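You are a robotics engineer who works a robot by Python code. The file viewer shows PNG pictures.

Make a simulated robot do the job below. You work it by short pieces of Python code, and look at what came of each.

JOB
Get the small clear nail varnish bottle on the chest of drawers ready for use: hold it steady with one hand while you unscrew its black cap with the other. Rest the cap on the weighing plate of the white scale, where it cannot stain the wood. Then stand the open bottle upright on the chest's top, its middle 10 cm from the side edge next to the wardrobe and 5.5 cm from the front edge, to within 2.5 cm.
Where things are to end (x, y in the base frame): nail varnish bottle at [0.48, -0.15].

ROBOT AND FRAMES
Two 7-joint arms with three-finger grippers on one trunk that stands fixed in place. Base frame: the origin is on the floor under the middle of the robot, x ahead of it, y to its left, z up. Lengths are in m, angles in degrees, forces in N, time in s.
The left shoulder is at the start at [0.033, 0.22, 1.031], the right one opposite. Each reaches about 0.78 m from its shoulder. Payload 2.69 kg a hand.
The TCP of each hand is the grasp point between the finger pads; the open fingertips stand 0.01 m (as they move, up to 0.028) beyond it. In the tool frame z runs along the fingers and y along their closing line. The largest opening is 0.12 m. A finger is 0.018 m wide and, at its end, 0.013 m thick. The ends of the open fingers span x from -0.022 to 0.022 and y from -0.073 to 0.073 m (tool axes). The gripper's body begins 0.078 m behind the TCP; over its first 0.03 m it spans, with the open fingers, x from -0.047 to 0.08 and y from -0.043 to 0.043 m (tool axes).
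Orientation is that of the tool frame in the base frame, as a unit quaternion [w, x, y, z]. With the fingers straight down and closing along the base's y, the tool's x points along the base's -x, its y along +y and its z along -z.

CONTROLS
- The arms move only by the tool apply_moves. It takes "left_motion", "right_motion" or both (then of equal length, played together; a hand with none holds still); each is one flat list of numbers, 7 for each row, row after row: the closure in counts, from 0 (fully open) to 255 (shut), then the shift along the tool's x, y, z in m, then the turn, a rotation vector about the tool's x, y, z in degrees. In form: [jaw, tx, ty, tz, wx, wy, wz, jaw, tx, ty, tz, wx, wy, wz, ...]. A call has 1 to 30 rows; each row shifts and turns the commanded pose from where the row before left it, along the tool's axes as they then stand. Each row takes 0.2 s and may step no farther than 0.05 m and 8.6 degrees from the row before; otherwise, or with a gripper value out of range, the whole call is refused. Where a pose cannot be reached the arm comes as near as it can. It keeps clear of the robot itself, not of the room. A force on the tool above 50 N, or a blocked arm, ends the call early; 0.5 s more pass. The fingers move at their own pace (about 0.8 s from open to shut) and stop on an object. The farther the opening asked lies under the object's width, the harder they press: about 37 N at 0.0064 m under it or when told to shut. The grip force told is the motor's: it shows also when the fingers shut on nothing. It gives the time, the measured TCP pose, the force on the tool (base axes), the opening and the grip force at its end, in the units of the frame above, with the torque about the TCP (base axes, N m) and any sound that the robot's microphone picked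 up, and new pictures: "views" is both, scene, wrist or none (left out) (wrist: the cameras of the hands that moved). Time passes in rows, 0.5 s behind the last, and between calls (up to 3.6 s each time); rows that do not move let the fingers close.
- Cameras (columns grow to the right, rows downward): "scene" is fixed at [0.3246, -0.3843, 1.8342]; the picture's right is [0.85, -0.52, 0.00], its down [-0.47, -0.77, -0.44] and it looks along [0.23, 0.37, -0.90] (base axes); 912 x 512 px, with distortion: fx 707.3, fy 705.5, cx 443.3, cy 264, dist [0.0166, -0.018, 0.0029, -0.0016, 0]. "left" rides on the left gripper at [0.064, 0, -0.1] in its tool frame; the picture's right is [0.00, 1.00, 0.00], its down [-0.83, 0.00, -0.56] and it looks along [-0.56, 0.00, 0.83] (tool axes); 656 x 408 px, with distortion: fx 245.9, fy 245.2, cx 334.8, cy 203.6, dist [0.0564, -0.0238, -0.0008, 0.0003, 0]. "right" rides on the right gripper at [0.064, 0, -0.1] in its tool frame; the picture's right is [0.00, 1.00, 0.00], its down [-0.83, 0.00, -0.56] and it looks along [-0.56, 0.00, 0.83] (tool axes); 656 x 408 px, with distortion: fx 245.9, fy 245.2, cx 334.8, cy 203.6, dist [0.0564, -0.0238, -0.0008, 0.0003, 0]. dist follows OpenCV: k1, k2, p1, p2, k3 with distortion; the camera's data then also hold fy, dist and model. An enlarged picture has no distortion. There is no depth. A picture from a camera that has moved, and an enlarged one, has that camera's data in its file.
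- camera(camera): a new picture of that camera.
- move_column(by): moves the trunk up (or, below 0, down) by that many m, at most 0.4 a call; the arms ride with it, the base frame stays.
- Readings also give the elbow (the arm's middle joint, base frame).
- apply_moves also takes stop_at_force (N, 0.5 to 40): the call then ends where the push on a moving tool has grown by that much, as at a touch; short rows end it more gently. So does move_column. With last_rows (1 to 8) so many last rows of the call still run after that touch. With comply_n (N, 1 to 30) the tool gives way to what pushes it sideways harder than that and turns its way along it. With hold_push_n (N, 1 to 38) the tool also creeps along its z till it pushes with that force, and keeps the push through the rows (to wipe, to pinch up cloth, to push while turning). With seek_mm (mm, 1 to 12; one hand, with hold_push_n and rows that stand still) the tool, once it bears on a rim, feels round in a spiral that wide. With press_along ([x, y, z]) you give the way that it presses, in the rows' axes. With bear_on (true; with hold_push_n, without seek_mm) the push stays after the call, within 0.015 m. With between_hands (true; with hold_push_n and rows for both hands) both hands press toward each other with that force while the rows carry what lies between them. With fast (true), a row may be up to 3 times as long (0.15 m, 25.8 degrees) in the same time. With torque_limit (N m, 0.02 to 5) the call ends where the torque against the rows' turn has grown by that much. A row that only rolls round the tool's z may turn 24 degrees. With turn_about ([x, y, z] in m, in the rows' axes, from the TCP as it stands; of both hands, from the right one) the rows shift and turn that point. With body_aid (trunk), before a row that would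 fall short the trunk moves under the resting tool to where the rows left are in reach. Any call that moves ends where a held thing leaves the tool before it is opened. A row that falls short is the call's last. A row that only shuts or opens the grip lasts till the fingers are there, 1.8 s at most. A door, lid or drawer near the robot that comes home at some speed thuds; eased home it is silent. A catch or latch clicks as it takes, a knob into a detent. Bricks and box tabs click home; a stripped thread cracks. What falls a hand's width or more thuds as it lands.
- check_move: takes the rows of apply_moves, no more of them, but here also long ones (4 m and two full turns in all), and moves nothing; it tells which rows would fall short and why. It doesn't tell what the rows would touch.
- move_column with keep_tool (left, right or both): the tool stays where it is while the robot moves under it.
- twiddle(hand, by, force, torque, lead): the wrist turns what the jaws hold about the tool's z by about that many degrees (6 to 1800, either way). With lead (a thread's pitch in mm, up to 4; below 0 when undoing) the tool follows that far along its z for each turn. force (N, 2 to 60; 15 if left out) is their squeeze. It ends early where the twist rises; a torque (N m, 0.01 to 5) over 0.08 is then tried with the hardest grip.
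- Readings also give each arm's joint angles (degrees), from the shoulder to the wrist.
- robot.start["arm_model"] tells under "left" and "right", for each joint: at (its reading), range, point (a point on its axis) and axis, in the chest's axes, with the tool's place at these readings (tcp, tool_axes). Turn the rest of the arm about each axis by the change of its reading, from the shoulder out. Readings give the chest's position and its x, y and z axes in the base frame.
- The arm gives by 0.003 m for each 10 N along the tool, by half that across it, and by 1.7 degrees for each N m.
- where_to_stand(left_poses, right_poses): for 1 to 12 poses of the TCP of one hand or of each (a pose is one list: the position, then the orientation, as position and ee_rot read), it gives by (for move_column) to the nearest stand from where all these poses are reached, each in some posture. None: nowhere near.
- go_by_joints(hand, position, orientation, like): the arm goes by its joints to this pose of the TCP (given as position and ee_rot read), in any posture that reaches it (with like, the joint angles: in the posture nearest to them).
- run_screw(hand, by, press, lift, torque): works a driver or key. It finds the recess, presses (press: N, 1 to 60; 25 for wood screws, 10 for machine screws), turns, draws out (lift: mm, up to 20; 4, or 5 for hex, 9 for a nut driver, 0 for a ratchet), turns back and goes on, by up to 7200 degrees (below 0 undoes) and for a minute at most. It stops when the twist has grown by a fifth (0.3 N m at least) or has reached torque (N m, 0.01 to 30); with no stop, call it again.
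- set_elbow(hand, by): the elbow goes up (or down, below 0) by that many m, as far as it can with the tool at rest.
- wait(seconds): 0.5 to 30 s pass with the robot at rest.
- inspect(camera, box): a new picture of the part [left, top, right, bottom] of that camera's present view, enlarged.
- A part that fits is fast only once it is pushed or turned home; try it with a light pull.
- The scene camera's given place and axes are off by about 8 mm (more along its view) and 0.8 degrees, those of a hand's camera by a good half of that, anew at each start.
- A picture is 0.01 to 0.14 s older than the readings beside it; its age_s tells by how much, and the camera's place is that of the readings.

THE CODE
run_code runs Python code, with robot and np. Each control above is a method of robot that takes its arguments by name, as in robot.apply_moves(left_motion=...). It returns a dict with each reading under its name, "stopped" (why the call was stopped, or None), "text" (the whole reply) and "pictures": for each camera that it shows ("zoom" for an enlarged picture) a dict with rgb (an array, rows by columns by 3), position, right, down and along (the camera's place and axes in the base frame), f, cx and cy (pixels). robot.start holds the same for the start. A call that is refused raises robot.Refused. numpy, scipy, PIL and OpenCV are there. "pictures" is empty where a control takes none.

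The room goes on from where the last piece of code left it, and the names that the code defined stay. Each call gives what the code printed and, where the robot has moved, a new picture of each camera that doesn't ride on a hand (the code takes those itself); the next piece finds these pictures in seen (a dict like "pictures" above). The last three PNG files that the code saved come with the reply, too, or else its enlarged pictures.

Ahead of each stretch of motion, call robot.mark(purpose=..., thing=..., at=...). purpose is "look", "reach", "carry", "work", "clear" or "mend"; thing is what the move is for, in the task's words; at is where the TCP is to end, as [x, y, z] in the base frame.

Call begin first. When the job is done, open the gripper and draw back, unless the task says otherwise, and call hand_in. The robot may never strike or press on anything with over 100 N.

Request:
begin()

```text
The code runs in /workdir/runs/start0.
time: 0.0
left_position: [0.3885, 0.1141, 1.1066]
left_ee_rot: [0.001, 0.0, 1.0, 0.0]
left_force: [-0.8, 0.1, 0.0]
left_torque: [-0.03, 0.01, 0.01]
left_grip_width: 0.1199
left_gripper_force: 0.0
left_joint angles: [168.9, 17.3, 54.2, 76.3, -33.6, -97.0, 43.4]
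left_elbow: [0.1857, 0.285, 1.2708]
right_position: [0.3512, -0.2027, 1.1535]
right_ee_rot: [0.0, 0.0, 1.0, 0.0]
right_force: [-0.1, 0.4, 0.3]
right_torque: [-0.01, -0.01, 0.04]
right_grip_width: 0.1199
right_gripper_force: 0.1
right_joint angles: [169.6, 33.0, 66.2, 78.7, -43.1, -112.5, 44.4]
right_elbow: [0.1688, -0.3562, 1.2533]
trunk travel left (down, up): [-0.396, 0.042]
chest position: [0.0136, 0.0005, 1.0378]
chest axes: [[0.9497, -0.0002, -0.3131], [0.0002, 1.0, 0.0], [0.3131, -0.0001, 0.9497]]
at 0 s; pictures: scene
```

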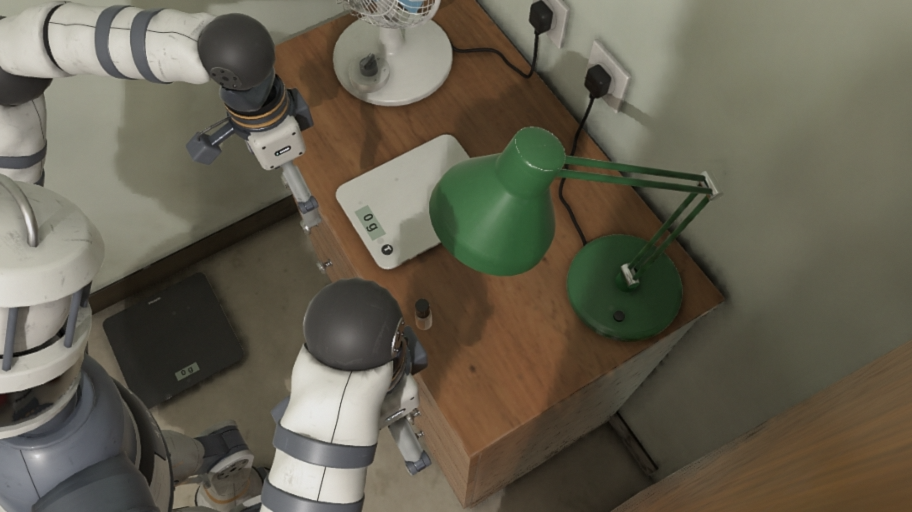

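```python
import json
print(robot.start.keys())
print(robot.start['text'] if 'text' in robot.start else '')
print(json.dumps(robot.start['arm_model'],default=str)[:5000])
from PIL import Image
def save(p,name): Image.fromarray(np.asarray(p['rgb']).astype(np.uint8)).save(name)
L0=robot.camera(camera='left'); R0=robot.camera(camera='right')
print(L0['pictures'].keys())
print({k:v for k,v in L0['pictures']['left'].items() if k!='rgb'})
save(L0['pictures']['left'],'l0.png'); save(R0['pictures']['right'],'r0.png')
Z=robot.inspect(camera='scene',box=[380,275,470,345])
print({k:v for k,v in Z['pictures']['zoom'].items() if k!='rgb'})
save(Z['pictures']['zoom'],'z0.png')
```

```text
dict_keys(['stopped', 'text', 'time', 'left_position', 'left_ee_rot', 'left_force', 'left_torque', 'left_grip_width', 'left_gripper_force', 'left_joint angles', 'left_elbow', 'right_position', 'right_ee_rot', 'right_force', 'right_torque', 'right_grip_width', 'right_gripper_force', 'right_joint angles', 'right_elbow', 'trunk travel left (down, up)', 'chest position', 'chest axes', 'pictures', 'arm_model'])
time: 0.0
left_position: [0.3885, 0.1141, 1.1066]
left_ee_rot: [0.001, 0.0, 1.0, 0.0]
left_force: [-0.8, 0.1, 0.0]
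left_torque: [-0.03, 0.01, 0.01]
left_grip_width: 0.1199
left_gripper_force: 0.0
left_joint angles: [168.9, 17.3, 54.2, 76.3, -33.6, -97.0, 43.4]
left_elbow: [0.1857, 0.285, 1.2708]
right_position: [0.3512, -0.2027, 1.1535]
right_ee_rot: [0.0, 0.0, 1.0, 0.0]
right_force: [-0.1, 0.4, 0.3]
right_torque: [-0.01, -0.01, 0.04]
right_grip_width: 0.1199
right_gripper_force: 0.1
right_joint angles: [169.6, 33.0, 66.2, 78.7, -43.1, -112.5, 44.4]
right_elbow: [0.1688, -0.3562, 1.2533]
trunk travel left (down, up): [-0.396, 0.042]
chest position: [0.0136, 0.0005, 1.0378]
chest axes: [[0.9497, -0.0002, -0.3131], [0.0002, 1.0, 0.0], [0.3131, -0.0001, 0.9497]]
{"left": {"at": [168.91, 17.26, 54.16, 76.27, -33.63, -96.97, 43.38], "range": [[-66.0, 170.0], [-23.0, 147.0], [-147.0, 147.0], [2.0, 144.0], [-164.0, 164.0], [-115.0, 115.0], [-172.0, 172.0]], "point": [[0.02, 0.1542, 0.0], [0.02, 0.2202, 0.0], [0.0361, 0.2461, 0.0819], [0.0911, 0.2847, 0.2764], [0.1476, 0.2394, 0.3308], [0.2658, 0.1149, 0.3933], [0.2831, 0.1149, 0.3411]], "axis": [[0.0, -1.0, 0.0], [-0.9813, 0.0, 0.1924], [-0.1837, -0.2967, -0.9371], [0.7621, 0.5591, -0.3265], [-0.6467, 0.6816, -0.3423], [-0.6518, -0.727, -0.2161], [-0.3148, 0.0001, 0.9492]], "slides": [false, false, false, false, false, false, false], "tcp": [0.3352, 0.1148, 0.1841], "tool_axes": [[-0.9492, -0.0002, -0.3148], [-0.0001, 1.0, -0.0001], [0.3148, -0.0001, -0.9492]]}, "right": {"at": [169.6, 32.95, 66.24, 78.7, -43.12, -112.51, 44.41], "range": [[-66.0, 170.0], [-23.0, 147.0], [-147.0, 147.0], [2.0, 144.0], [-164.0, 164.0], [-115.0, 115.0], [-172.0, 172.0]], "point": [[0.02, -0.1542, 0.0], [0.02, -0.2202, 0.0], [0.0332, -0.2677, 0.0721], [0.0779, -0.3569, 0.2521], [0.123, -0.3206, 0.3218], [0.2156, -0.2025, 0.4261], [0.2328, -0.2025, 0.3738]], "axis":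 [[0.0, -1.0, 0.0], [0.9836, 0.0, -0.1806], [0.1515, -0.544, 0.8253], [-0.8606, 0.3381, 0.3809], [0.5065, 0.6465, 0.5705], [0.6646, -0.7142, 0.2194], [0.3136, 0.0001, -0.9496]], "slides": [false, false, false, false, false, false, false], "tcp": [0.2847, -0.2024, 0.2168], "tool_axes": [[-0.9496, -0.0001, -0.3136], [-0.0002, 1.0, 0.0001], [0.3136, 0.0001, -0.9496]]}}
dict_keys(['left'])
{'position': array([0.3252, 0.1158, 1.207 ]), 'right': array([ 4.4e-03,  1.0e+00, -7.0e-04]), 'down': array([ 0.8302, -0.0033,  0.5574]), 'along': array([ 0.5574, -0.0031, -0.8302]), 'f': 245.9, 'cx': 334.8, 'cy': 203.6, 'fy': 245.2, 'dist': array([ 0.0564, -0.0238, -0.0008,  0.0003,  0.    ]), 'model': 'radial', 'age_s': 0.034}
{'position': array([ 0.3246, -0.3843,  1.8342]), 'right': array([ 0.8516, -0.5242,  0.    ]), 'down': array([-0.4718, -0.7664, -0.436 ]), 'along': array([ 0.2286,  0.3713, -0.8999]), 'f': 5183.2, 'cx': 589.9, 'cy': -81.0, 'age_s': 0.09}
at 0 s; pictures: l0.png, r0.png, z0.png
```

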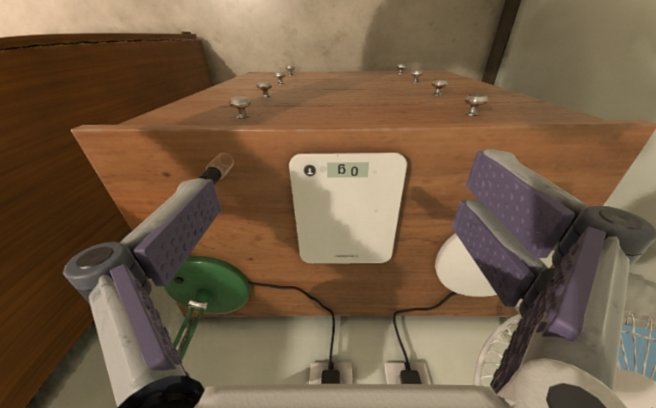

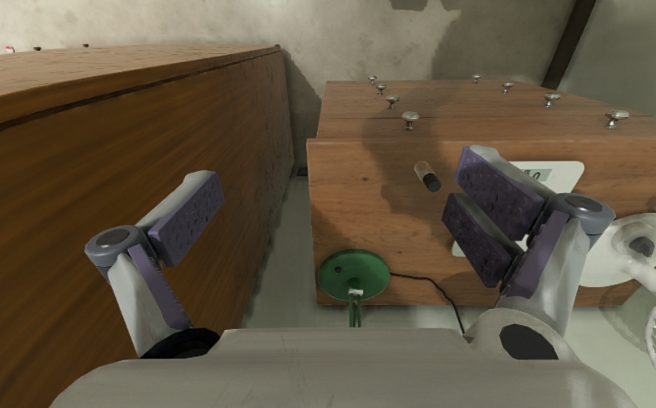

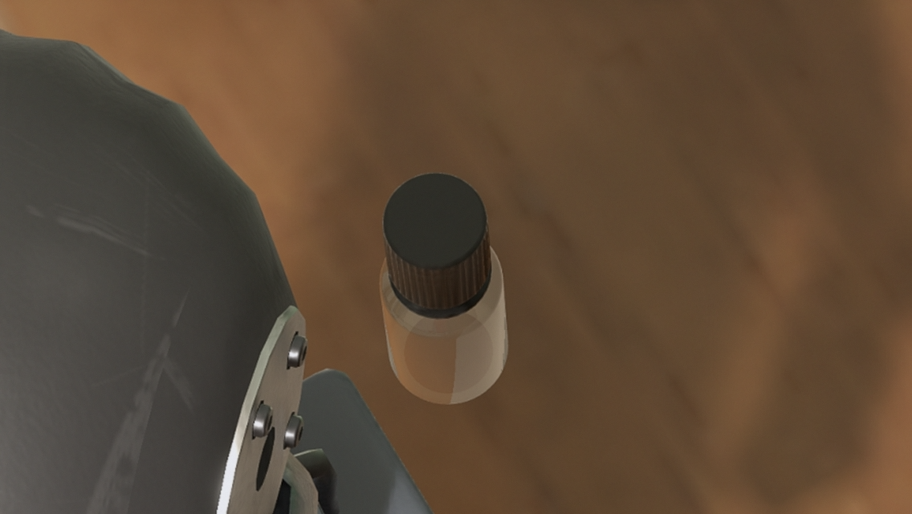

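```python
import cv2
from scipy.spatial.transform import Rotation as Rot
def ray(p,u,v):
    f=p['f']; fy=p.get('fy',f)
    if p.get('dist') is not None:
        K=np.array([[f,0,p['cx']],[0,fy,p['cy']],[0,0,1.]])
        x,y=cv2.undistortPoints(np.array([[[u,v]]],float),K,np.array(p['dist'],float))[0,0]
    else: x,y=(u-p['cx'])/f,(v-p['cy'])/fy
    d=np.array(p['along'])+x*np.array(p['right'])+y*np.array(p['down'])
    return np.array(p['position'],float),d/np.linalg.norm(d)
def tri(*rays):
    A=np.zeros((3,3));b=np.zeros(3)
    for o,d in rays:
        M=np.eye(3)-np.outer(d,d);A+=M;b+=M@o
    X=np.linalg.solve(A,b)
    return X.round(4),[round(float(np.linalg.norm(np.cross(X-o,d))),4) for o,d in rays]
def onz(p,u,v,z):
    o,d=ray(p,u,v); return (o+d*(z-o[2])/d[2]).round(4)
def proj(p,X):
    X=np.atleast_2d(X)-np.array(p['position'])
    c=np.stack([X@np.array(p[k]) for k in('right','down','along')],1)
    f=p['f']; fy=p.get('fy',f)
    K=np.array([[f,0,p['cx']],[0,fy,p['cy']],[0,0,1.]])
    d=np.array(p['dist'],float) if p.get('dist') is not None else np.zeros(5)
    return cv2.projectPoints(c,np.zeros(3),np.zeros(3),K,d)[0][:,0]
S0=robot.start['pictures']['scene']; l0=L0['pictures']['left']; r0=R0['pictures']['right']; z0=Z['pictures']['zoom']
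zl=robot.inspect(camera='left',box=[180,140,260,195])['pictures']['zoom']
zr=robot.inspect(camera='right',box=[390,150,470,200])['pictures']['zoom']
save(zl,'zl.png');save(zr,'zr.png')
print(zl['rgb'].shape,zr['rgb'].shape)
print('front right corner',tri(ray(S0,470,456),ray(l0,71,129),ray(r0,307,141)))
print('back right corner',tri(ray(S0,724,299),ray(r0,317,304)))
zs=robot.inspect(camera='scene',box=[320,100,750,350])['pictures']['zoom'];save(zs,'zs.png')
```

```text
(412, 656, 3) (412, 656, 3)
front right corner (array([ 0.4392, -0.2492,  0.856 ]), [0.0131, 0.0055, 0.0082])
back right corner (array([ 0.9136, -0.2499,  0.8336]), [0.0023, 0.0023])
at 0 s; pictures: zl.png, zr.png, zs.png
```

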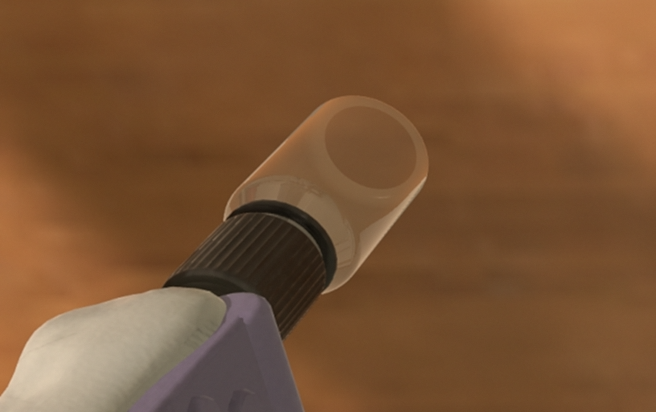

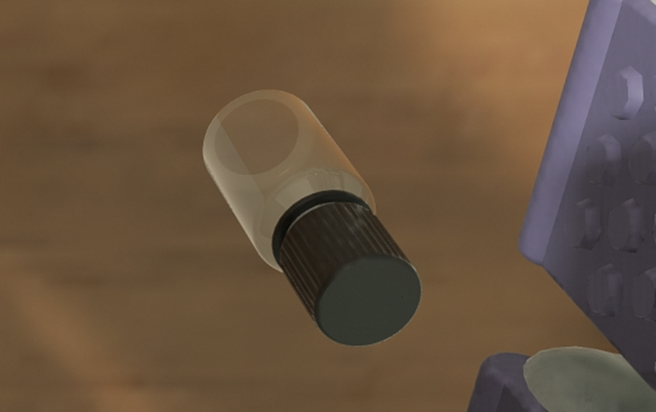

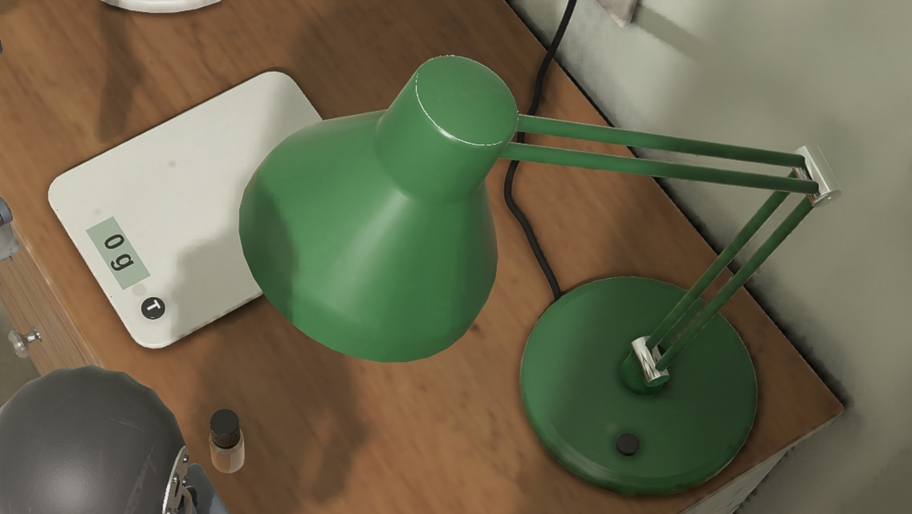

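```python
print('cap top',tri(ray(z0,435,220),ray(zr,369,301)))
print('base',tri(ray(zl,371,148),ray(zr,256,138)), tri(ray(zl,371,148),ray(zr,256,138),ray(z0,447,347)))
print('corner lr',tri(ray(l0,71,129),ray(r0,307,141)))
print('T',tri(ray(S0,387,249),ray(l0,310,171)))
print('lamp button',tri(ray(S0,619,316),ray(r0,338,269),ray(l0,179,280)),tri(ray(r0,338,269),ray(l0,179,280)))
print('lamp pivot',tri(ray(S0,629,275),ray(r0,356,292),ray(l0,197,305)))
print('knob',tri(ray(r0,410,116),ray(l0,240,102)))
for z in (0.83,0.84,0.85,0.86):
    print(z,'corner',onz(S0,470,456,z),onz(l0,71,129,z),onz(r0,307,141,z))
    print('  base',onz(z0,447,347,z),onz(zl,371,148,z),onz(zr,256,138,z))
a=robot.inspect(camera='left',box=[40,90,440,340])['pictures']['zoom'];save(a,'a.png')
b=robot.inspect(camera='right',box=[280,110,620,340])['pictures']['zoom'];save(b,'b.png')
```

```text
cap top (array([ 0.5068, -0.028 ,  0.8744]), [0.001, 0.001])
base (array([ 0.4793, -0.051 ,  0.854 ]), [0.0012, 0.0012]) (array([ 0.4874, -0.0494,  0.8502]), [0.0063, 0.0069, 0.0121])
corner lr (array([ 0.4319, -0.2493,  0.8579]), [0.0019, 0.0019])
T (array([0.5038, 0.0795, 0.8621]), [0.0081, 0.0081])
lamp button (array([ 0.7361, -0.1965,  0.8711]), [0.0074, 0.0071, 0.0048]) (array([ 0.7246, -0.195 ,  0.8766]), [0.0036, 0.0036])
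lamp pivot (array([ 0.775 , -0.1577,  0.9023]), [0.0063, 0.0069, 0.0052])
knob (array([ 0.4206, -0.0524,  0.7407]), [0.0004, 0.0004])
0.83 corner [ 0.4556 -0.2426  0.83  ] [ 0.4426 -0.2793  0.83  ] [ 0.4399 -0.2524  0.83  ]
  base [ 0.5029 -0.0383  0.83  ] [ 0.4911 -0.0626  0.83  ] [ 0.4894 -0.042   0.83  ]
0.84 corner [ 0.4543 -0.244   0.84  ] [ 0.4394 -0.2688  0.84  ] [ 0.4363 -0.2512  0.84  ]
  base [ 0.5011 -0.0417  0.84  ] [ 0.4867 -0.0579  0.84  ] [ 0.4846 -0.0458  0.84  ]
0.85 corner [ 0.453  -0.2455  0.85  ] [ 0.4363 -0.2583  0.85  ] [ 0.4327 -0.2501  0.85  ]
  base [ 0.4993 -0.0452  0.85  ] [ 0.4823 -0.0532  0.85  ] [ 0.4799 -0.0496  0.85  ]
0.86 corner [ 0.4517 -0.2469  0.86  ] [ 0.4332 -0.2478  0.86  ] [ 0.4292 -0.2489  0.86  ]
  base [ 0.4976 -0.0486  0.86  ] [ 0.4779 -0.0484  0.86  ] [ 0.4752 -0.0534  0.86  ]
at 0 s; pictures: a.png, b.png
```

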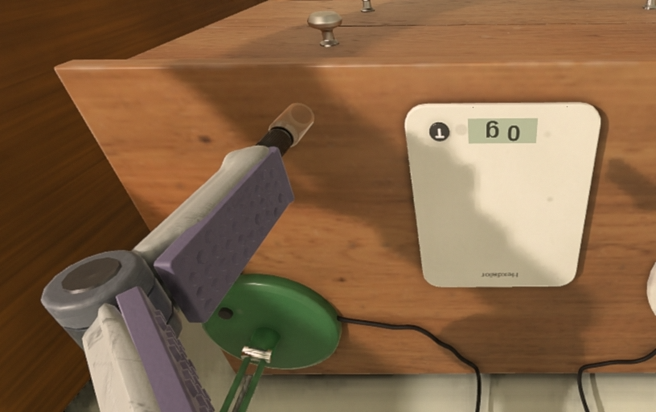

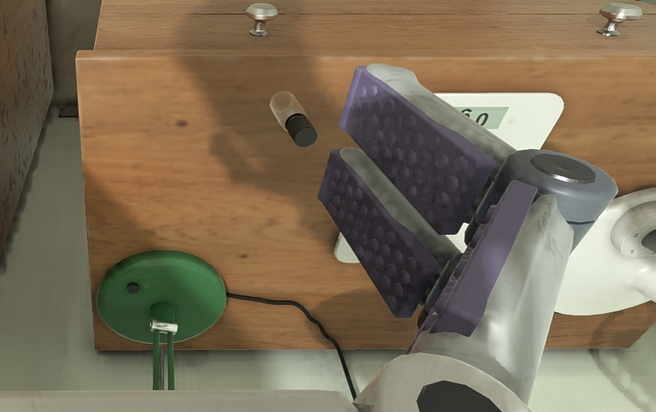

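```python
def zoom(cam,box,name=None):
    p=robot.inspect(camera=cam,box=[int(v) for v in box])['pictures']['zoom']
    if name: save(p,name)
    return p
s1=zoom('scene',[300,170,480,280],'s1.png')
s2=zoom('scene',[380,380,560,512],'s2.png')
s3=zoom('scene',[560,225,740,350],'s3.png')
```

```text
at 0 s; pictures: s1.png, s2.png, s3.png
```

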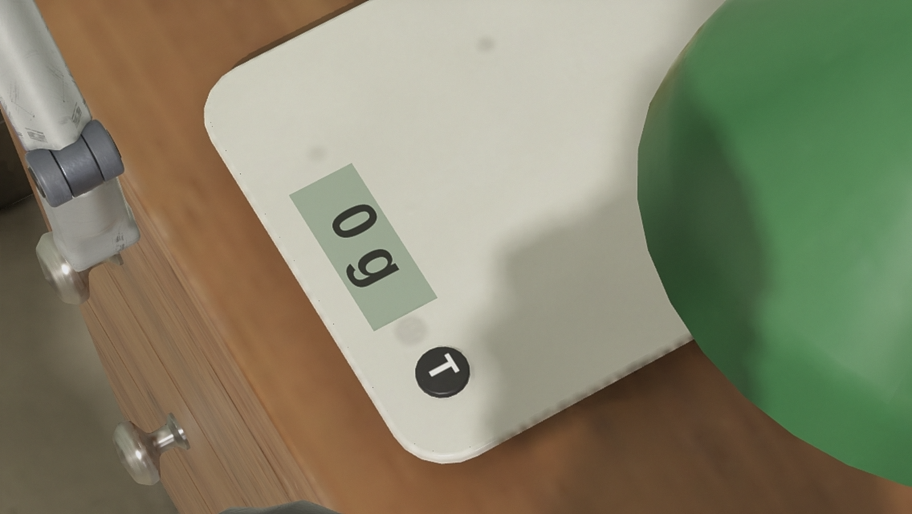

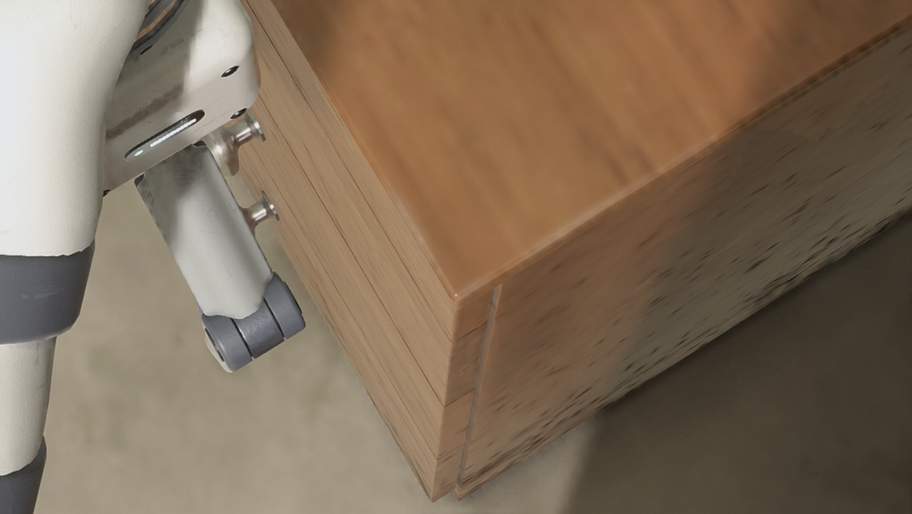

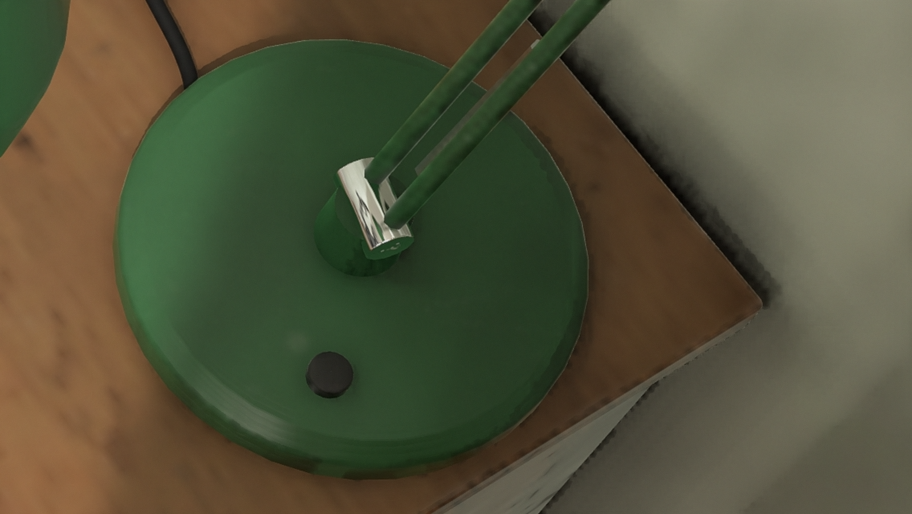

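```python
l1=zoom('left',[270,140,430,270],'l1.png')
l2=zoom('left',[55,85,265,205],'l2.png')
l3=zoom('left',[150,245,270,325],'l3.png')
```

```text
at 0 s; pictures: l1.png, l2.png, l3.png
```

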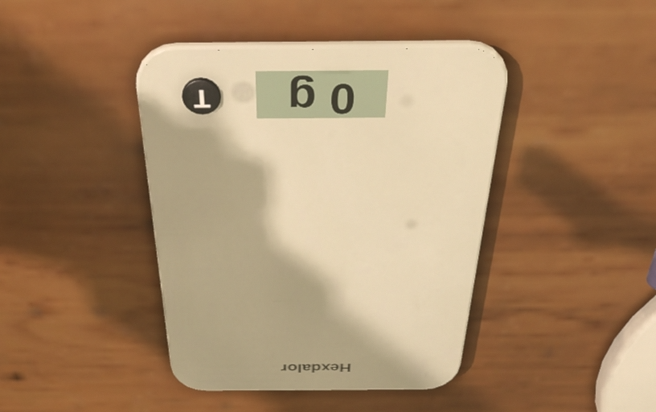

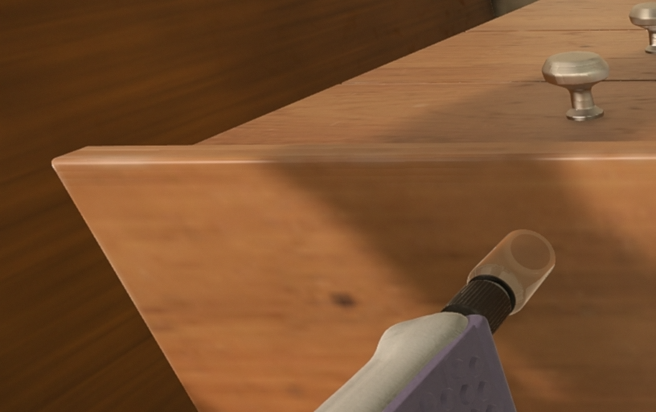

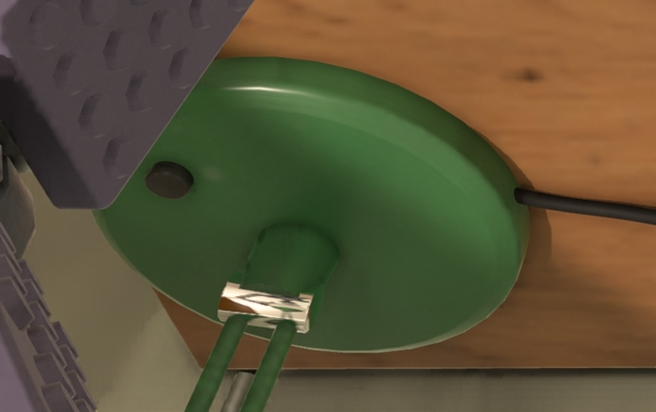

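```python
r1=zoom('right',[490,100,656,205],'r1.png')
r2=zoom('right',[295,105,445,200],'r2.png')
r3=zoom('right',[300,240,420,320],'r3.png')
```

```text
at 0 s; pictures: r1.png, r2.png, r3.png
```

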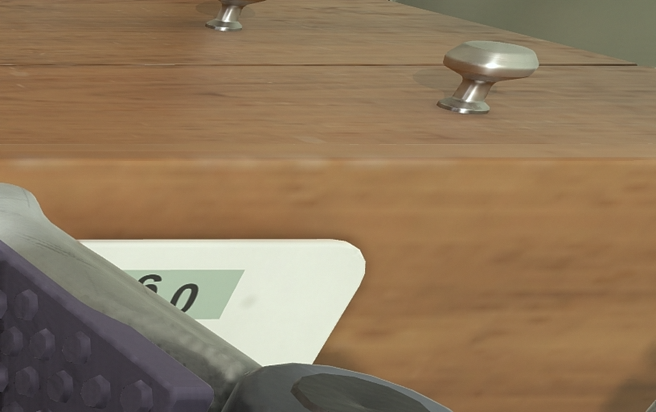

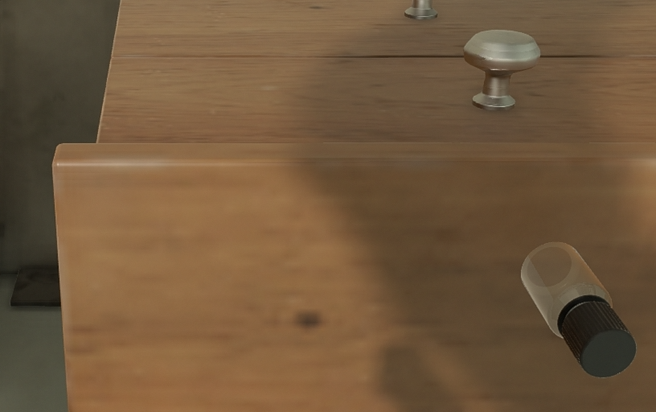

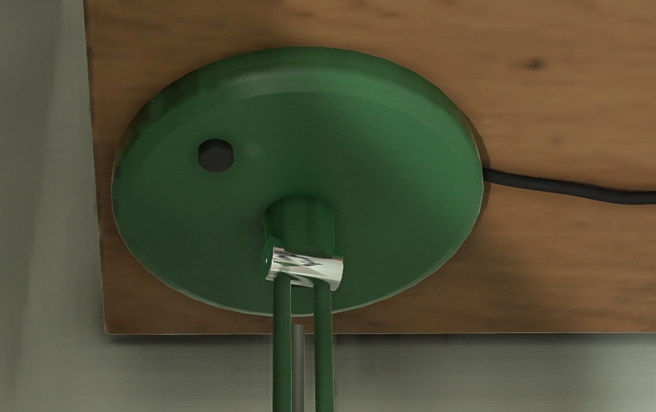

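```python
from scipy.optimize import least_squares
# observations: name -> list of (camera id, picture, u, v)
obs={
'corner':[('s',s2,457,295),('l',l2,54,163),('r',r2,56,164)],
'd1':[('s',s1,289,195),('l',l1,389,70),('r',r1,245,269)],
'd2':[('s',s1,352,163),('l',l1,385,117),('r',r1,222,319)],
'd3':[('s',s1,374,331),('l',l1,256,71)],
'd4':[('s',s1,438,297),('l',l1,257,118)],
'spot':[('s',s1,486,44),('l',l1,411,224)],
'btn':[('s',s3,330,372),('l',l3,166,181),('r',r3,215,158)],
'knot1':[('l',l2,343,299),('r',r2,308,319)],
'knot2':[('s',s3,24,141),('l',l3,528,75),('r',r3,534,64)],
'cord':[('s',s3,191,84),('l',l3,517,195),('r',r3,484,175)],
'bcorner':[('s',s3,762,303),('r',r3,106,333)],
'captop':[('s',z0,435,220),('r',zr,369,301)],
'base':[('l',zl,371,148),('r',zr,256,138)],
'knobR':[('l',l2,585,113),('r',r2,493,101)],
}
def cor(p,c):
    # correction in the camera's own axes
    A=np.stack([p['right'],p['down'],p['along']],1); U,_,Vt=np.linalg.svd(A);A=U@Vt
    B=A@Rot.from_rotvec(c[3:]).as_matrix()
    q=dict(p);q['position']=np.array(p['position'])+A@c[:3];q['right'],q['down'],q['along']=B.T
    return q
def bundle(obs,extra):
    names=list(obs)
    X0=np.array([tri(*[ray(p,u,v) for _,p,u,v in obs[n]])[0] for n in names])
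    def unpack(x): return dict(zip('slr',x[:18].reshape(3,6))),dict(zip(names,x[18:].reshape(-1,3)))
    def res(x):
        C,P=unpack(x);r=[]
        for n in names:
            for c,p,u,v in obs[n]:
                q=cor(p,C[c]); e=(proj(q,P[n])[0]-[u,v])/p['f']
                r+=list(e/(0.0006 if c=='s' else 0.0012))
        r+=list(C['s']/np.array([.006,.006,.01,.01,.01,.01]))
        for c in 'lr': r+=list(C[c]/np.array([.003,.003,.004,.005,.005,.005]))
        r+=extra(P)
        return np.array(r)
    s=least_squares(res,np.r_[np.zeros(18),X0.ravel()],x_scale=0.01)
    C,P=unpack(s.x); cov=np.linalg.inv(s.jac.T@s.jac); sd=np.sqrt(np.diag(cov))[18:].reshape(-1,3)
    print('cost',s.cost,len(s.fun))
    for c in C: print(c,C[c][:3].round(4),np.degrees(C[c][3:]).round(2))
    for n,e in zip(names,sd): print(n,P[n].round(4),e.round(4))
    return C,P
def extra(P):
    z=P['knot1'][2]
    return [(P['knot2'][2]-z)/.001,(P['corner'][2]+.001-z)/.001,(P['bcorner'][2]+.001-z)/.001,(P['d1'][2]-P['d3'][2])/.0005,(P['d2'][2]-P['d4'][2])/.0005,(P['d1'][2]-P['spot'][2])/.001,
      (P['captop'][0]-P['base'][0])/.0005,(P['captop'][1]-P['base'][1])/.0005,(P['base'][2]-z-.002)/.002]
C,P=bundle(obs,extra)
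```

```text
cost 6.80997570893334 95
s [-0.002   0.0005 -0.0063] [-0.44 -0.86 -0.32]
l [-0.0012 -0.0015  0.0035] [-0.04  0.02  0.12]
r [ 0.0012  0.0018 -0.0022] [0.03 0.18 0.19]
corner [ 0.4349 -0.2469  0.8573] [0.003  0.0031 0.0053]
d1 [0.4752 0.1633 0.8745] [0.0034 0.0034 0.0054]
d2 [0.4987 0.1631 0.8758] [0.0036 0.0035 0.0053]
d3 [0.4752 0.1028 0.8746] [0.0033 0.003  0.0054]
d4 [0.4989 0.1027 0.8758] [0.0035 0.003  0.0053]
spot [0.5614 0.181  0.8747] [0.0042 0.0037 0.0054]
btn [ 0.7214 -0.1926  0.8814] [0.0054 0.0031 0.0053]
knot1 [ 0.5018 -0.1452  0.8581] [0.0034 0.0026 0.0053]
knot2 [ 0.6891 -0.054   0.858 ] [0.0051 0.0027 0.0054]
cord [ 0.7537 -0.0691  0.8637] [0.0058 0.0028 0.0054]
bcorner [ 0.8823 -0.2476  0.8573] [0.0072 0.0037 0.0054]
captop [ 0.4776 -0.0484  0.929 ] [0.0032 0.0024 0.0046]
base [ 0.4777 -0.0484  0.8584] [0.0032 0.0024 0.0052]
knobR [ 0.4437 -0.0496  0.7473] [0.0032 0.0026 0.0065]
at 0 s; pictures: none, as the robot has not moved
```

```python
def rings(p,xy,lst,name=None,scale=1):
    im=np.ascontiguousarray(p['rgb']).astype(np.uint8).copy()
    t=np.linspace(0,2*np.pi,90)
    for i,(z,r) in enumerate(lst):
        X=np.stack([xy[0]+r*np.cos(t),xy[1]+r*np.sin(t),z+0*t],1)
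        uv=proj(p,X)
        cv2.polylines(im,[(uv*16).astype(np.int32)],True,[(255,0,0),(0,255,0),(0,160,255),(255,255,0),(255,0,255)][i%5],1,cv2.LINE_AA,4)
    if name: Image.fromarray(im).save(name)
    return im
lst=[(0.858,0.0125),(0.898,0.0125),(0.906,0.0100),(0.929,0.0097)]
ims=[rings(cor(p,C[c]),P['base'][:2],lst) for c,p in (('l',zl),('r',zr))]
Image.fromarray(np.hstack(ims)).save('a.png')
rings(cor(z0,C['s']),P['base'][:2],lst,'b.png')
# lamp: arm plane is vertical through the pivot
piv=tri(ray(cor(s3,C['s']),374,208),ray(cor(l3,C['l']),267,307),ray(cor(r3,C['r']),305,268));print('pivot',piv)
s4=zoom('scene',[420,110,740,290],'c.png')
```

```text
pivot (array([ 0.7618, -0.1548,  0.9075]), [0.0015, 0.0009, 0.001])
at 0 s; pictures: a.png, b.png, c.png
```

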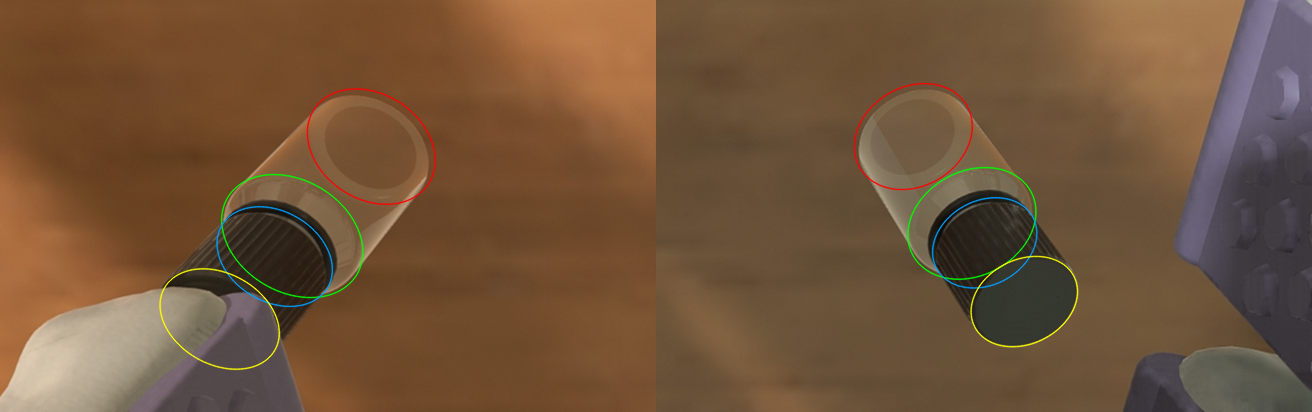

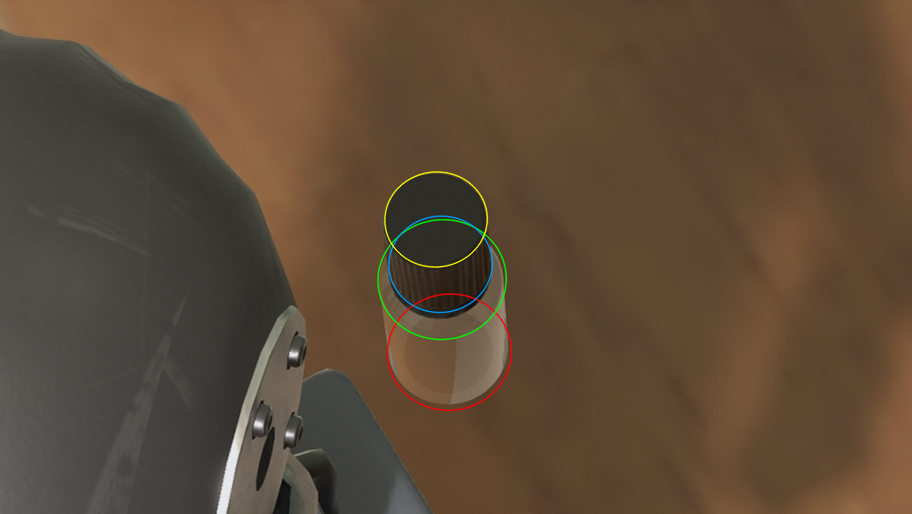

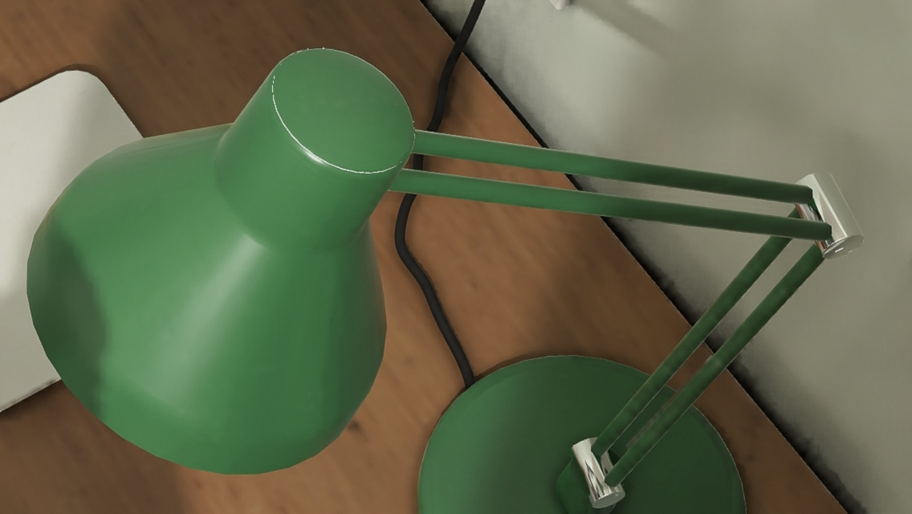

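```python
S=cor(S0,C['s']); Lc=cor(l0,C['l']); Rc=cor(r0,C['r'])
s4c=cor(s4,C['s']); s3c=cor(s3,C['s']); l3c=cor(l3,C['l']); r3c=cor(r3,C['r'])
def plane_of(p,a,b):
    o,d1=ray(p,*a);_,d2=ray(p,*b);n=np.cross(d1,d2);return o,n/np.linalg.norm(n)
def hit(r,pl):
    o,d=r;q,n=pl;return o+d*((q-o)@n)/(d@n)
plr=plane_of(r3c,(302,285),(303.5,410)); pll=plane_of(l3c,(263,322),(227,410))
print('elbow',hit(ray(s4c,828,215),plr),hit(ray(s4c,828,215),pll))
e1=tri(ray(s3c,392,248),ray(r3c,270,263));print(e1)
print('axis in scene',onz(s3c,356,170,0.9075),onz(s3c,392,248,0.9075))
print('axis in left',onz(l3c,224,302,0.9075),onz(l3c,310,313,0.9075))
print('axis in right',onz(r3c,272,247,0.915),onz(r3c,343,258,0.915))
print('elbow axis',onz(s4c,829,173,1.13),onz(s4c,862,235,1.13))
for ang in (10,15,20,25):
    n=np.array([np.sin(np.radians(ang)),np.cos(np.radians(ang)),0]);pl=(piv[0],n)
    top=hit(ray(s4c,343,110),pl); mouth=hit(ray(s4c,207,308),pl)
    dist=(mouth-s4c['position'])@s4c['along']
    print(ang,'top',top.round(3),'mouth',mouth.round(3),'R',round(182/s4c['f']*dist,3), 'elbow',hit(ray(s4c,828,215),pl).round(3))
print('scale',[onz(cor(l1,C['l']),u,v,0.875) for u,v in ((135,42),(510,42),(457,390),(172,390))])
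print('fan base',onz(S,393,58,0.875),onz(S,333,58,0.87))
print('wardrobe floor',onz(Rc,280,47,0),onz(Rc,294,172,0),onz(Lc,213,80,0),onz(Lc,198,37,0))
print('front edge',onz(Lc,650,127,0.857),onz(Lc,300,129,0.857),onz(Rc,500,140,0.857))
```

```text
elbow [ 0.81161763 -0.16550081  1.12418463] [ 0.8139555  -0.16445001  1.12077412]
(array([ 0.7573, -0.1704,  0.9075]), [0.0014, 0.0014])
axis in scene [ 0.7646 -0.1411  0.9075] [ 0.757  -0.1718  0.9075]
axis in left [ 0.7599 -0.1704  0.9075] [ 0.7671 -0.1395  0.9075]
axis in right [ 0.7375 -0.1693  0.915 ] [ 0.7448 -0.1391  0.915 ]
elbow axis [ 0.8213 -0.1517  1.13  ] [ 0.8132 -0.1819  1.13  ]
10 top [ 0.572 -0.121  1.325] mouth [ 0.533 -0.114  1.227] R 0.063 elbow [ 0.815 -0.164  1.12 ]
15 top [ 0.585 -0.107  1.298] mouth [ 0.546 -0.097  1.188] R 0.067 elbow [ 0.808 -0.167  1.13 ]
20 top [ 0.597 -0.095  1.274] mouth [ 0.559 -0.081  1.151] R 0.071 elbow [ 0.802 -0.17   1.138]
25 top [ 0.608 -0.083  1.251] mouth [ 0.571 -0.066  1.117] R 0.075 elbow [ 0.798 -0.172  1.144]
scale [array([0.4607, 0.0491, 0.875 ]), array([0.4618, 0.2164, 0.875 ]), array([0.6854, 0.2197, 0.875 ]), array([0.6842, 0.0469, 0.875 ])]
fan base [0.679  0.4029 0.875 ] [0.5904 0.4622 0.87  ]
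wardrobe floor [ 0.3297 -0.4304  0.    ] [ 0.9165 -0.4271  0.    ] [ 0.4851 -0.4134  0.    ] [ 0.3334 -0.4276  0.    ]
front edge [0.4352 0.5461 0.857 ] [0.4322 0.0654 0.857 ] [0.4313 0.0706 0.857 ]
at 0 s; pictures: none, as the robot has not moved
```

```python
from scipy.spatial.transform import Slerp
AM=robot.start['arm_model']
def q2R(q): return Rot.from_quat([q[1],q[2],q[3],q[0]])
def R2q(R): x,y,z,w=R.as_quat(); return [float(w),float(x),float(y),float(z)]
def fk(hand,q,st):
    m=AM[hand];T=np.eye(4);pts=[]
    for i in range(7):
        a=np.array(m['axis'][i]);a=a/np.linalg.norm(a);p=np.array(m['point'][i])
        pts.append(T[:3,:3]@p+T[:3,3])
        R=Rot.from_rotvec(a*np.radians(q[i]-m['at'][i])).as_matrix()
        M=np.eye(4);M[:3,:3]=R;M[:3,3]=p-R@p;T=T@M
    A=np.array(st['chest axes']).T;c=np.array(st['chest position'])
    tcp=A@(T[:3,:3]@np.array(m['tcp'])+T[:3,3])+c
    R=A@T[:3,:3]@np.array(m['tool_axes']).T
    return tcp,Rot.from_matrix(R),np.array(pts)@A.T+c
st=robot.start
print(fk('right',st['right_joint angles'],st)[0],fk('right',st['right_joint angles'],st)[2].round(3))
def side(yaw,pitch,up=True):
    y,p=np.radians([yaw,pitch]);z=np.array([np.cos(y)*np.cos(p),np.sin(y)*np.cos(p),-np.sin(p)])
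    x=np.array([np.cos(y)*np.sin(p),np.sin(y)*np.sin(p),np.cos(p)])*(1 if up else -1)
    return Rot.from_matrix(np.stack([x,np.cross(z,x),z],1))
def down(yaw): return Rot.from_euler('z',yaw,degrees=True)*q2R([0,0,1,0])
def iks(hand,p,R,st,n=30):
    rng=np.random.default_rng(0);lo,hi=np.array(AM[hand]['range']).T;out=[]
    for _ in range(n):
        f=lambda q:(lambda t:np.r_[(t[0]-p)*5,(t[1]*R.inv()).as_rotvec()])(fk(hand,q,st))
        s=least_squares(f,rng.uniform(lo,hi),bounds=(lo,hi),max_nfev=60)
        if s.cost<1e-6: out.append((s.x.round(0),fk(hand,s.x,st)[2][3].round(2)))
    return out
for up in (True,False):
    print(up)
    for o in iks('right',np.array([0.468,-0.051,0.882]),side(18,0,up),st,16): print(o)
```

```text
[ 0.35186006 -0.20225827  1.15444265] [[ 0.033 -0.154  1.032]
 [ 0.033 -0.22   1.032]
 [ 0.068 -0.267  1.096]
 [ 0.166 -0.357  1.253]
 [ 0.231 -0.32   1.305]
 [ 0.352 -0.203  1.375]
 [ 0.352 -0.203  1.32 ]]
True
(array([ 57.,  38., 109., 130., -34.,  63.,  77.]), array([ 0.19, -0.38,  0.85]))
(array([102.,  35.,  61., 130., 151., -84., -69.]), array([ 0.28, -0.37,  0.99]))
(array([ 65.,  40., 101., 130., -34.,  67.,  83.]), array([ 0.21, -0.38,  0.87]))
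(array([  44.,   33.,  123.,  130.,  147.,  -56., -115.]), array([ 0.16, -0.36,  0.81]))
False
(array([101.,  35.,  61., 130., -29.,  84., -70.]), array([ 0.28, -0.37,  0.99]))
(array([  39.,   30.,  128.,  130.,  -32.,   53., -121.]), array([ 0.14, -0.35,  0.79]))
(array([ 86.,  40.,  77., 130., -32.,  77., -81.]), array([ 0.25, -0.38,  0.94]))
(array([  30.,   22.,  139.,  130.,  -28.,   47., -135.]), array([ 0.11, -0.31,  0.76]))
(array([ 87.,  39.,  77., 130., -32.,  77., -81.]), array([ 0.26, -0.38,  0.94]))
(array([  27.,   18.,  143.,  130.,  -25.,   45., -141.]), array([ 0.1 , -0.3 ,  0.76]))
at 0 s; pictures: none, as the robot has not moved
```

```python
def jaw(w): return float(np.clip(round(255*(1-w/0.12)),0,255))
def pose(st,h): return np.array(st[h+'_position'],float),q2R(st[h+'_ee_rot'])
def ease(n,ramp=2):
    v=np.minimum(1,np.minimum((np.arange(n)+1)/(ramp+1),(n-np.arange(n))/(ramp+1)));return np.cumsum(v)/v.sum()
def torows(p0,R0,seq):
    rows=[];p,R=p0,R0
    for j,pn,Rn in seq:
        rows+= [float(j)]+list(map(float,R.inv().apply(pn-p)))+list(map(float,np.degrees((R.inv()*Rn).as_rotvec())))
        p,R=pn,Rn
    return rows
def stat(rows):
    a=np.array(rows).reshape(-1,7);return len(a),np.linalg.norm(a[:,1:4],axis=1).max().round(4),np.linalg.norm(a[:,4:],axis=1).max().round(2)
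def bez(pts,s):
    pts=[np.array(p,float) for p in pts]
    while len(pts)>1: pts=[a*(1-s)+b*s for a,b in zip(pts,pts[1:])]
    return pts[0]
pR,RR=pose(st,'right')
pre=np.array([0.435,-0.064,0.93])
def path(way,mid,n=28,pw=1.0):
    seq=[]
    for s in ease(n):
        yaw=way*180+(20-way*180)*s; pit=90+(18-90)*s**pw
        seq.append((round(jaw(0.07)*s),bez([pR,mid,pre],s),side(yaw,pit)))
    return seq
for way in (1,-1):
    for mid in ([0.38,-0.13,1.04],):
        seq=path(way,mid);rows=torows(pR,RR,seq);print(way,stat(rows))
        print(robot.check_move(right_motion=rows)['text'])
        print(np.array([np.r_[p,p-0.22*R.apply([0,0,1])] for _,p,R in seq[::3]]).round(3))
```

```text
1 (28, np.float64(0.0107), np.float64(6.75))
right hand would fall short: row 22, 23, 24, 25, 26, 27 (row 22: joint 1, 7 at its end (1 is at the shoulder); short by 0.01 m and 7.0 degrees; the last pose is in reach with the trunk moved by -0.2 m; with body_aid the robot looks for a place from which the rows are in reach)
[[ 0.352 -0.201  1.151  0.355 -0.201  1.371]
 [ 0.358 -0.186  1.127  0.388 -0.196  1.345]
 [ 0.366 -0.17   1.101  0.416 -0.207  1.312]
 [ 0.374 -0.153  1.075  0.427 -0.229  1.275]
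 [ 0.383 -0.137  1.049  0.417 -0.253  1.233]
 [ 0.393 -0.121  1.024  0.387 -0.267  1.188]
 [ 0.404 -0.105  0.998  0.344 -0.262  1.14 ]
 [ 0.415 -0.09   0.972  0.297 -0.234  1.089]
 [ 0.427 -0.074  0.947  0.256 -0.182  1.035]
 [ 0.435 -0.064  0.93   0.238 -0.136  0.998]]
-1 (28, np.float64(0.0107), np.float64(8.17))
every row is in reach
[[ 0.352 -0.201  1.151  0.355 -0.201  1.371]
 [ 0.358 -0.186  1.127  0.387 -0.174  1.345]
 [ 0.366 -0.17   1.101  0.409 -0.124  1.312]
 [ 0.374 -0.153  1.075  0.407 -0.066  1.275]
 [ 0.383 -0.137  1.049  0.379 -0.017  1.233]
 [ 0.393 -0.121  1.024  0.331  0.011  1.188]
 [ 0.404 -0.105  0.998  0.278  0.006  1.14 ]
 [ 0.415 -0.09   0.972  0.238 -0.03   1.089]
 [ 0.427 -0.074  0.947  0.226 -0.09   1.035]
 [ 0.435 -0.064  0.93   0.238 -0.136  0.998]]
at 0 s; pictures: scene
```

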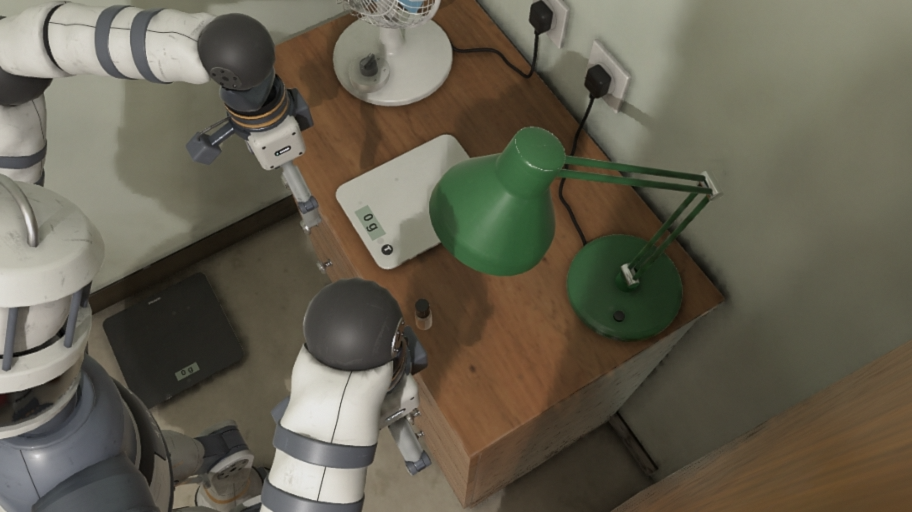

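```python
pl=(np.array([0,-0.428,0]),np.array([0,1.,0]))
print('wardrobe front',hit(ray(Rc,2,125),pl).round(3),hit(ray(Rc,2,95),pl).round(3))
def swing_roll(R0,R1,rollsign=None):
    z0_,z1=R0.apply([0,0,1]),R1.apply([0,0,1]);ax=np.cross(z0_,z1);n=np.linalg.norm(ax)
    sw=ax/n*np.arctan2(n,z0_@z1) if n>1e-9 else np.zeros(3)
    roll=((Rot.from_rotvec(sw)*R0).inv()*R1).as_rotvec()[2]
    if rollsign and roll*rollsign<0: roll+=rollsign*2*np.pi
    return (lambda a,b: Rot.from_rotvec(sw*a)*R0*Rot.from_rotvec([0,0,roll*b])),np.degrees(roll)
def simjoint(hand,seq,st):
    q=np.array(st[hand+'_joint angles'],float);lo,hi=np.array(AM[hand]['range']).T;out=[]
    q=np.clip(q,lo+.01,hi-.01)
    for _,p,R in seq:
        q0=q.copy()
        f=lambda q:(lambda t:np.r_[(t[0]-p)*5,(t[1]*R.inv()).as_rotvec(),(q-q0)*3e-4])(fk(hand,q,st))
        s=least_squares(f,q0,bounds=(lo,hi));q=s.x;pts=fk(hand,q,st)[2]
        out.append(np.r_[q.round(0),pts[3].round(2),pts[5].round(2),round(np.linalg.norm(s.fun[:6]),3)])
    return np.array(out)
np.set_printoptions(suppress=True,linewidth=200)
for sg in (1,-1):
    F,roll=swing_roll(RR,side(20,18),sg)
    seq=[(round(jaw(0.07)*s),bez([pR,[0.38,-0.12,1.04],pre],s),F(s,s)) for s in ease(28)]
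    rows=torows(pR,RR,seq);print(sg,roll,stat(rows))
    seq2=seq+[(100,np.array([0.468,-0.052,0.882]),side(20,0)),(100,np.array([0.474,-0.15,0.882]),side(15,0))]
    print(robot.check_move(right_motion=torows(pR,RR,seq2))['text'])
    o=simjoint('right',seq2,st);print(o[list(range(0,28,3))+[28,29]])
```

```text
wardrobe front [ 0.34  -0.428  1.084] [ 0.323 -0.428  1.073]
1 160.00000000000003 (28, np.float64(0.011), np.float64(6.75))
right hand would fall short: row 17, 18, 19, 20, 21, 22, 23, 24, 25, 26, 27, 28, 29, 30 (row 17: joint 6, 7 at its end (1 is at the shoulder); short by 0.007 m and 5.0 degrees; another posture of the arm reaches the last pose; with body_aid the robot looks for a place from which the rows are in reach)
[[ 170.      34.      66.      81.     -43.    -111.      47.       0.16    -0.36     1.25     0.35    -0.2      1.37     0.   ]
 [ 170.      38.      68.      91.     -47.    -101.      69.       0.16    -0.38     1.24     0.33    -0.19     1.35     0.   ]
 [ 170.      42.      69.     103.     -52.     -89.      93.       0.15    -0.39     1.23     0.31    -0.19     1.31     0.   ]
 [ 170.      45.      68.     114.     -60.     -78.     119.       0.15    -0.41     1.22     0.29    -0.18     1.28     0.   ]
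 [ 170.      47.      65.     124.     -70.     -67.     146.       0.15    -0.41     1.22     0.27    -0.17     1.23     0.   ]
 [ 170.      47.      60.     130.     -82.     -57.     172.       0.15    -0.42     1.22     0.26    -0.17     1.19     0.049]
 [ 170.      49.      50.     127.     -77.     -42.     172.       0.15    -0.43     1.2      0.3     -0.21     1.17     0.295]
 [ 170.      41.      32.     123.     -64.     -14.     172.       0.16    -0.4      1.22     0.34    -0.22     1.12     0.463]
 [ 158.      27.      41.     144.      22.      60.     116.       0.22    -0.34     1.22     0.25    -0.14     1.04     0.042]
 [ 145.      27.      43.     144.       9.      73.     129.       0.26    -0.34     1.18     0.24    -0.13     1.       0.016]
 [ 124.      19.      36.     130.     -21.      93.     136.       0.31    -0.3      1.08     0.26    -0.13     0.88     0.   ]
 [ 130.      32.      23.     134.     -30.      90.     141.       0.28    -0.37     1.1      0.26    -0.21     0.88     0.   ]]
-1 -199.99999999999997 (28, np.float64(0.011), np.float64(8.17))
right hand would fall short: row 23, 24, 25, 26, 27, 28, 29, 30 (row 23: joint 4 at its end (1 is at the shoulder); short by 0.01 m and 8.0 degrees; another posture of the arm reaches the last pose; with body_aid the robot looks for a place from which the rows are in reach)
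[[ 169.      34.      67.      81.     -44.    -111.      43.       0.17    -0.36     1.25     0.35    -0.2      1.37     0.   ]
 [ 167.      39.      72.      91.     -49.    -103.      29.       0.17    -0.38     1.24     0.33    -0.19     1.35     0.   ]
 [ 164.      43.      76.     103.     -56.     -93.      13.       0.17    -0.4      1.22     0.31    -0.19     1.31     0.   ]
 [ 161.      47.      79.     114.     -64.     -84.      -2.       0.17    -0.41     1.2      0.29    -0.18     1.28     0.   ]
 [ 158.      49.      80.     124.     -75.     -76.     -17.       0.17    -0.42     1.19     0.27    -0.17     1.23     0.   ]
 [ 154.      50.      78.     132.     -90.     -69.     -29.       0.18    -0.43     1.18     0.26    -0.17     1.19     0.   ]
 [ 151.      49.      74.     140.    -109.     -65.     -39.       0.19    -0.42     1.17     0.25    -0.16     1.14     0.   ]
 [ 146.      46.      67.     144.    -132.     -64.     -47.       0.21    -0.41     1.16     0.24    -0.15     1.09     0.011]
 [ 141.      39.      58.     144.    -154.     -68.     -56.       0.24    -0.38     1.15     0.25    -0.14     1.04     0.042]
 [ 126.      40.      67.     144.    -164.     -77.     -76.       0.26    -0.39     1.09     0.24    -0.13     1.01     0.048]
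 [ 142.     -23.      18.     130.    -164.     -99.      -0.       0.27    -0.1      1.16     0.25    -0.09     0.89     0.132]
 [ 137.     -23.       1.     133.    -164.    -106.      14.       0.28    -0.11     1.13     0.25    -0.16     0.87     0.171]]
at 0 s; pictures: scene
```

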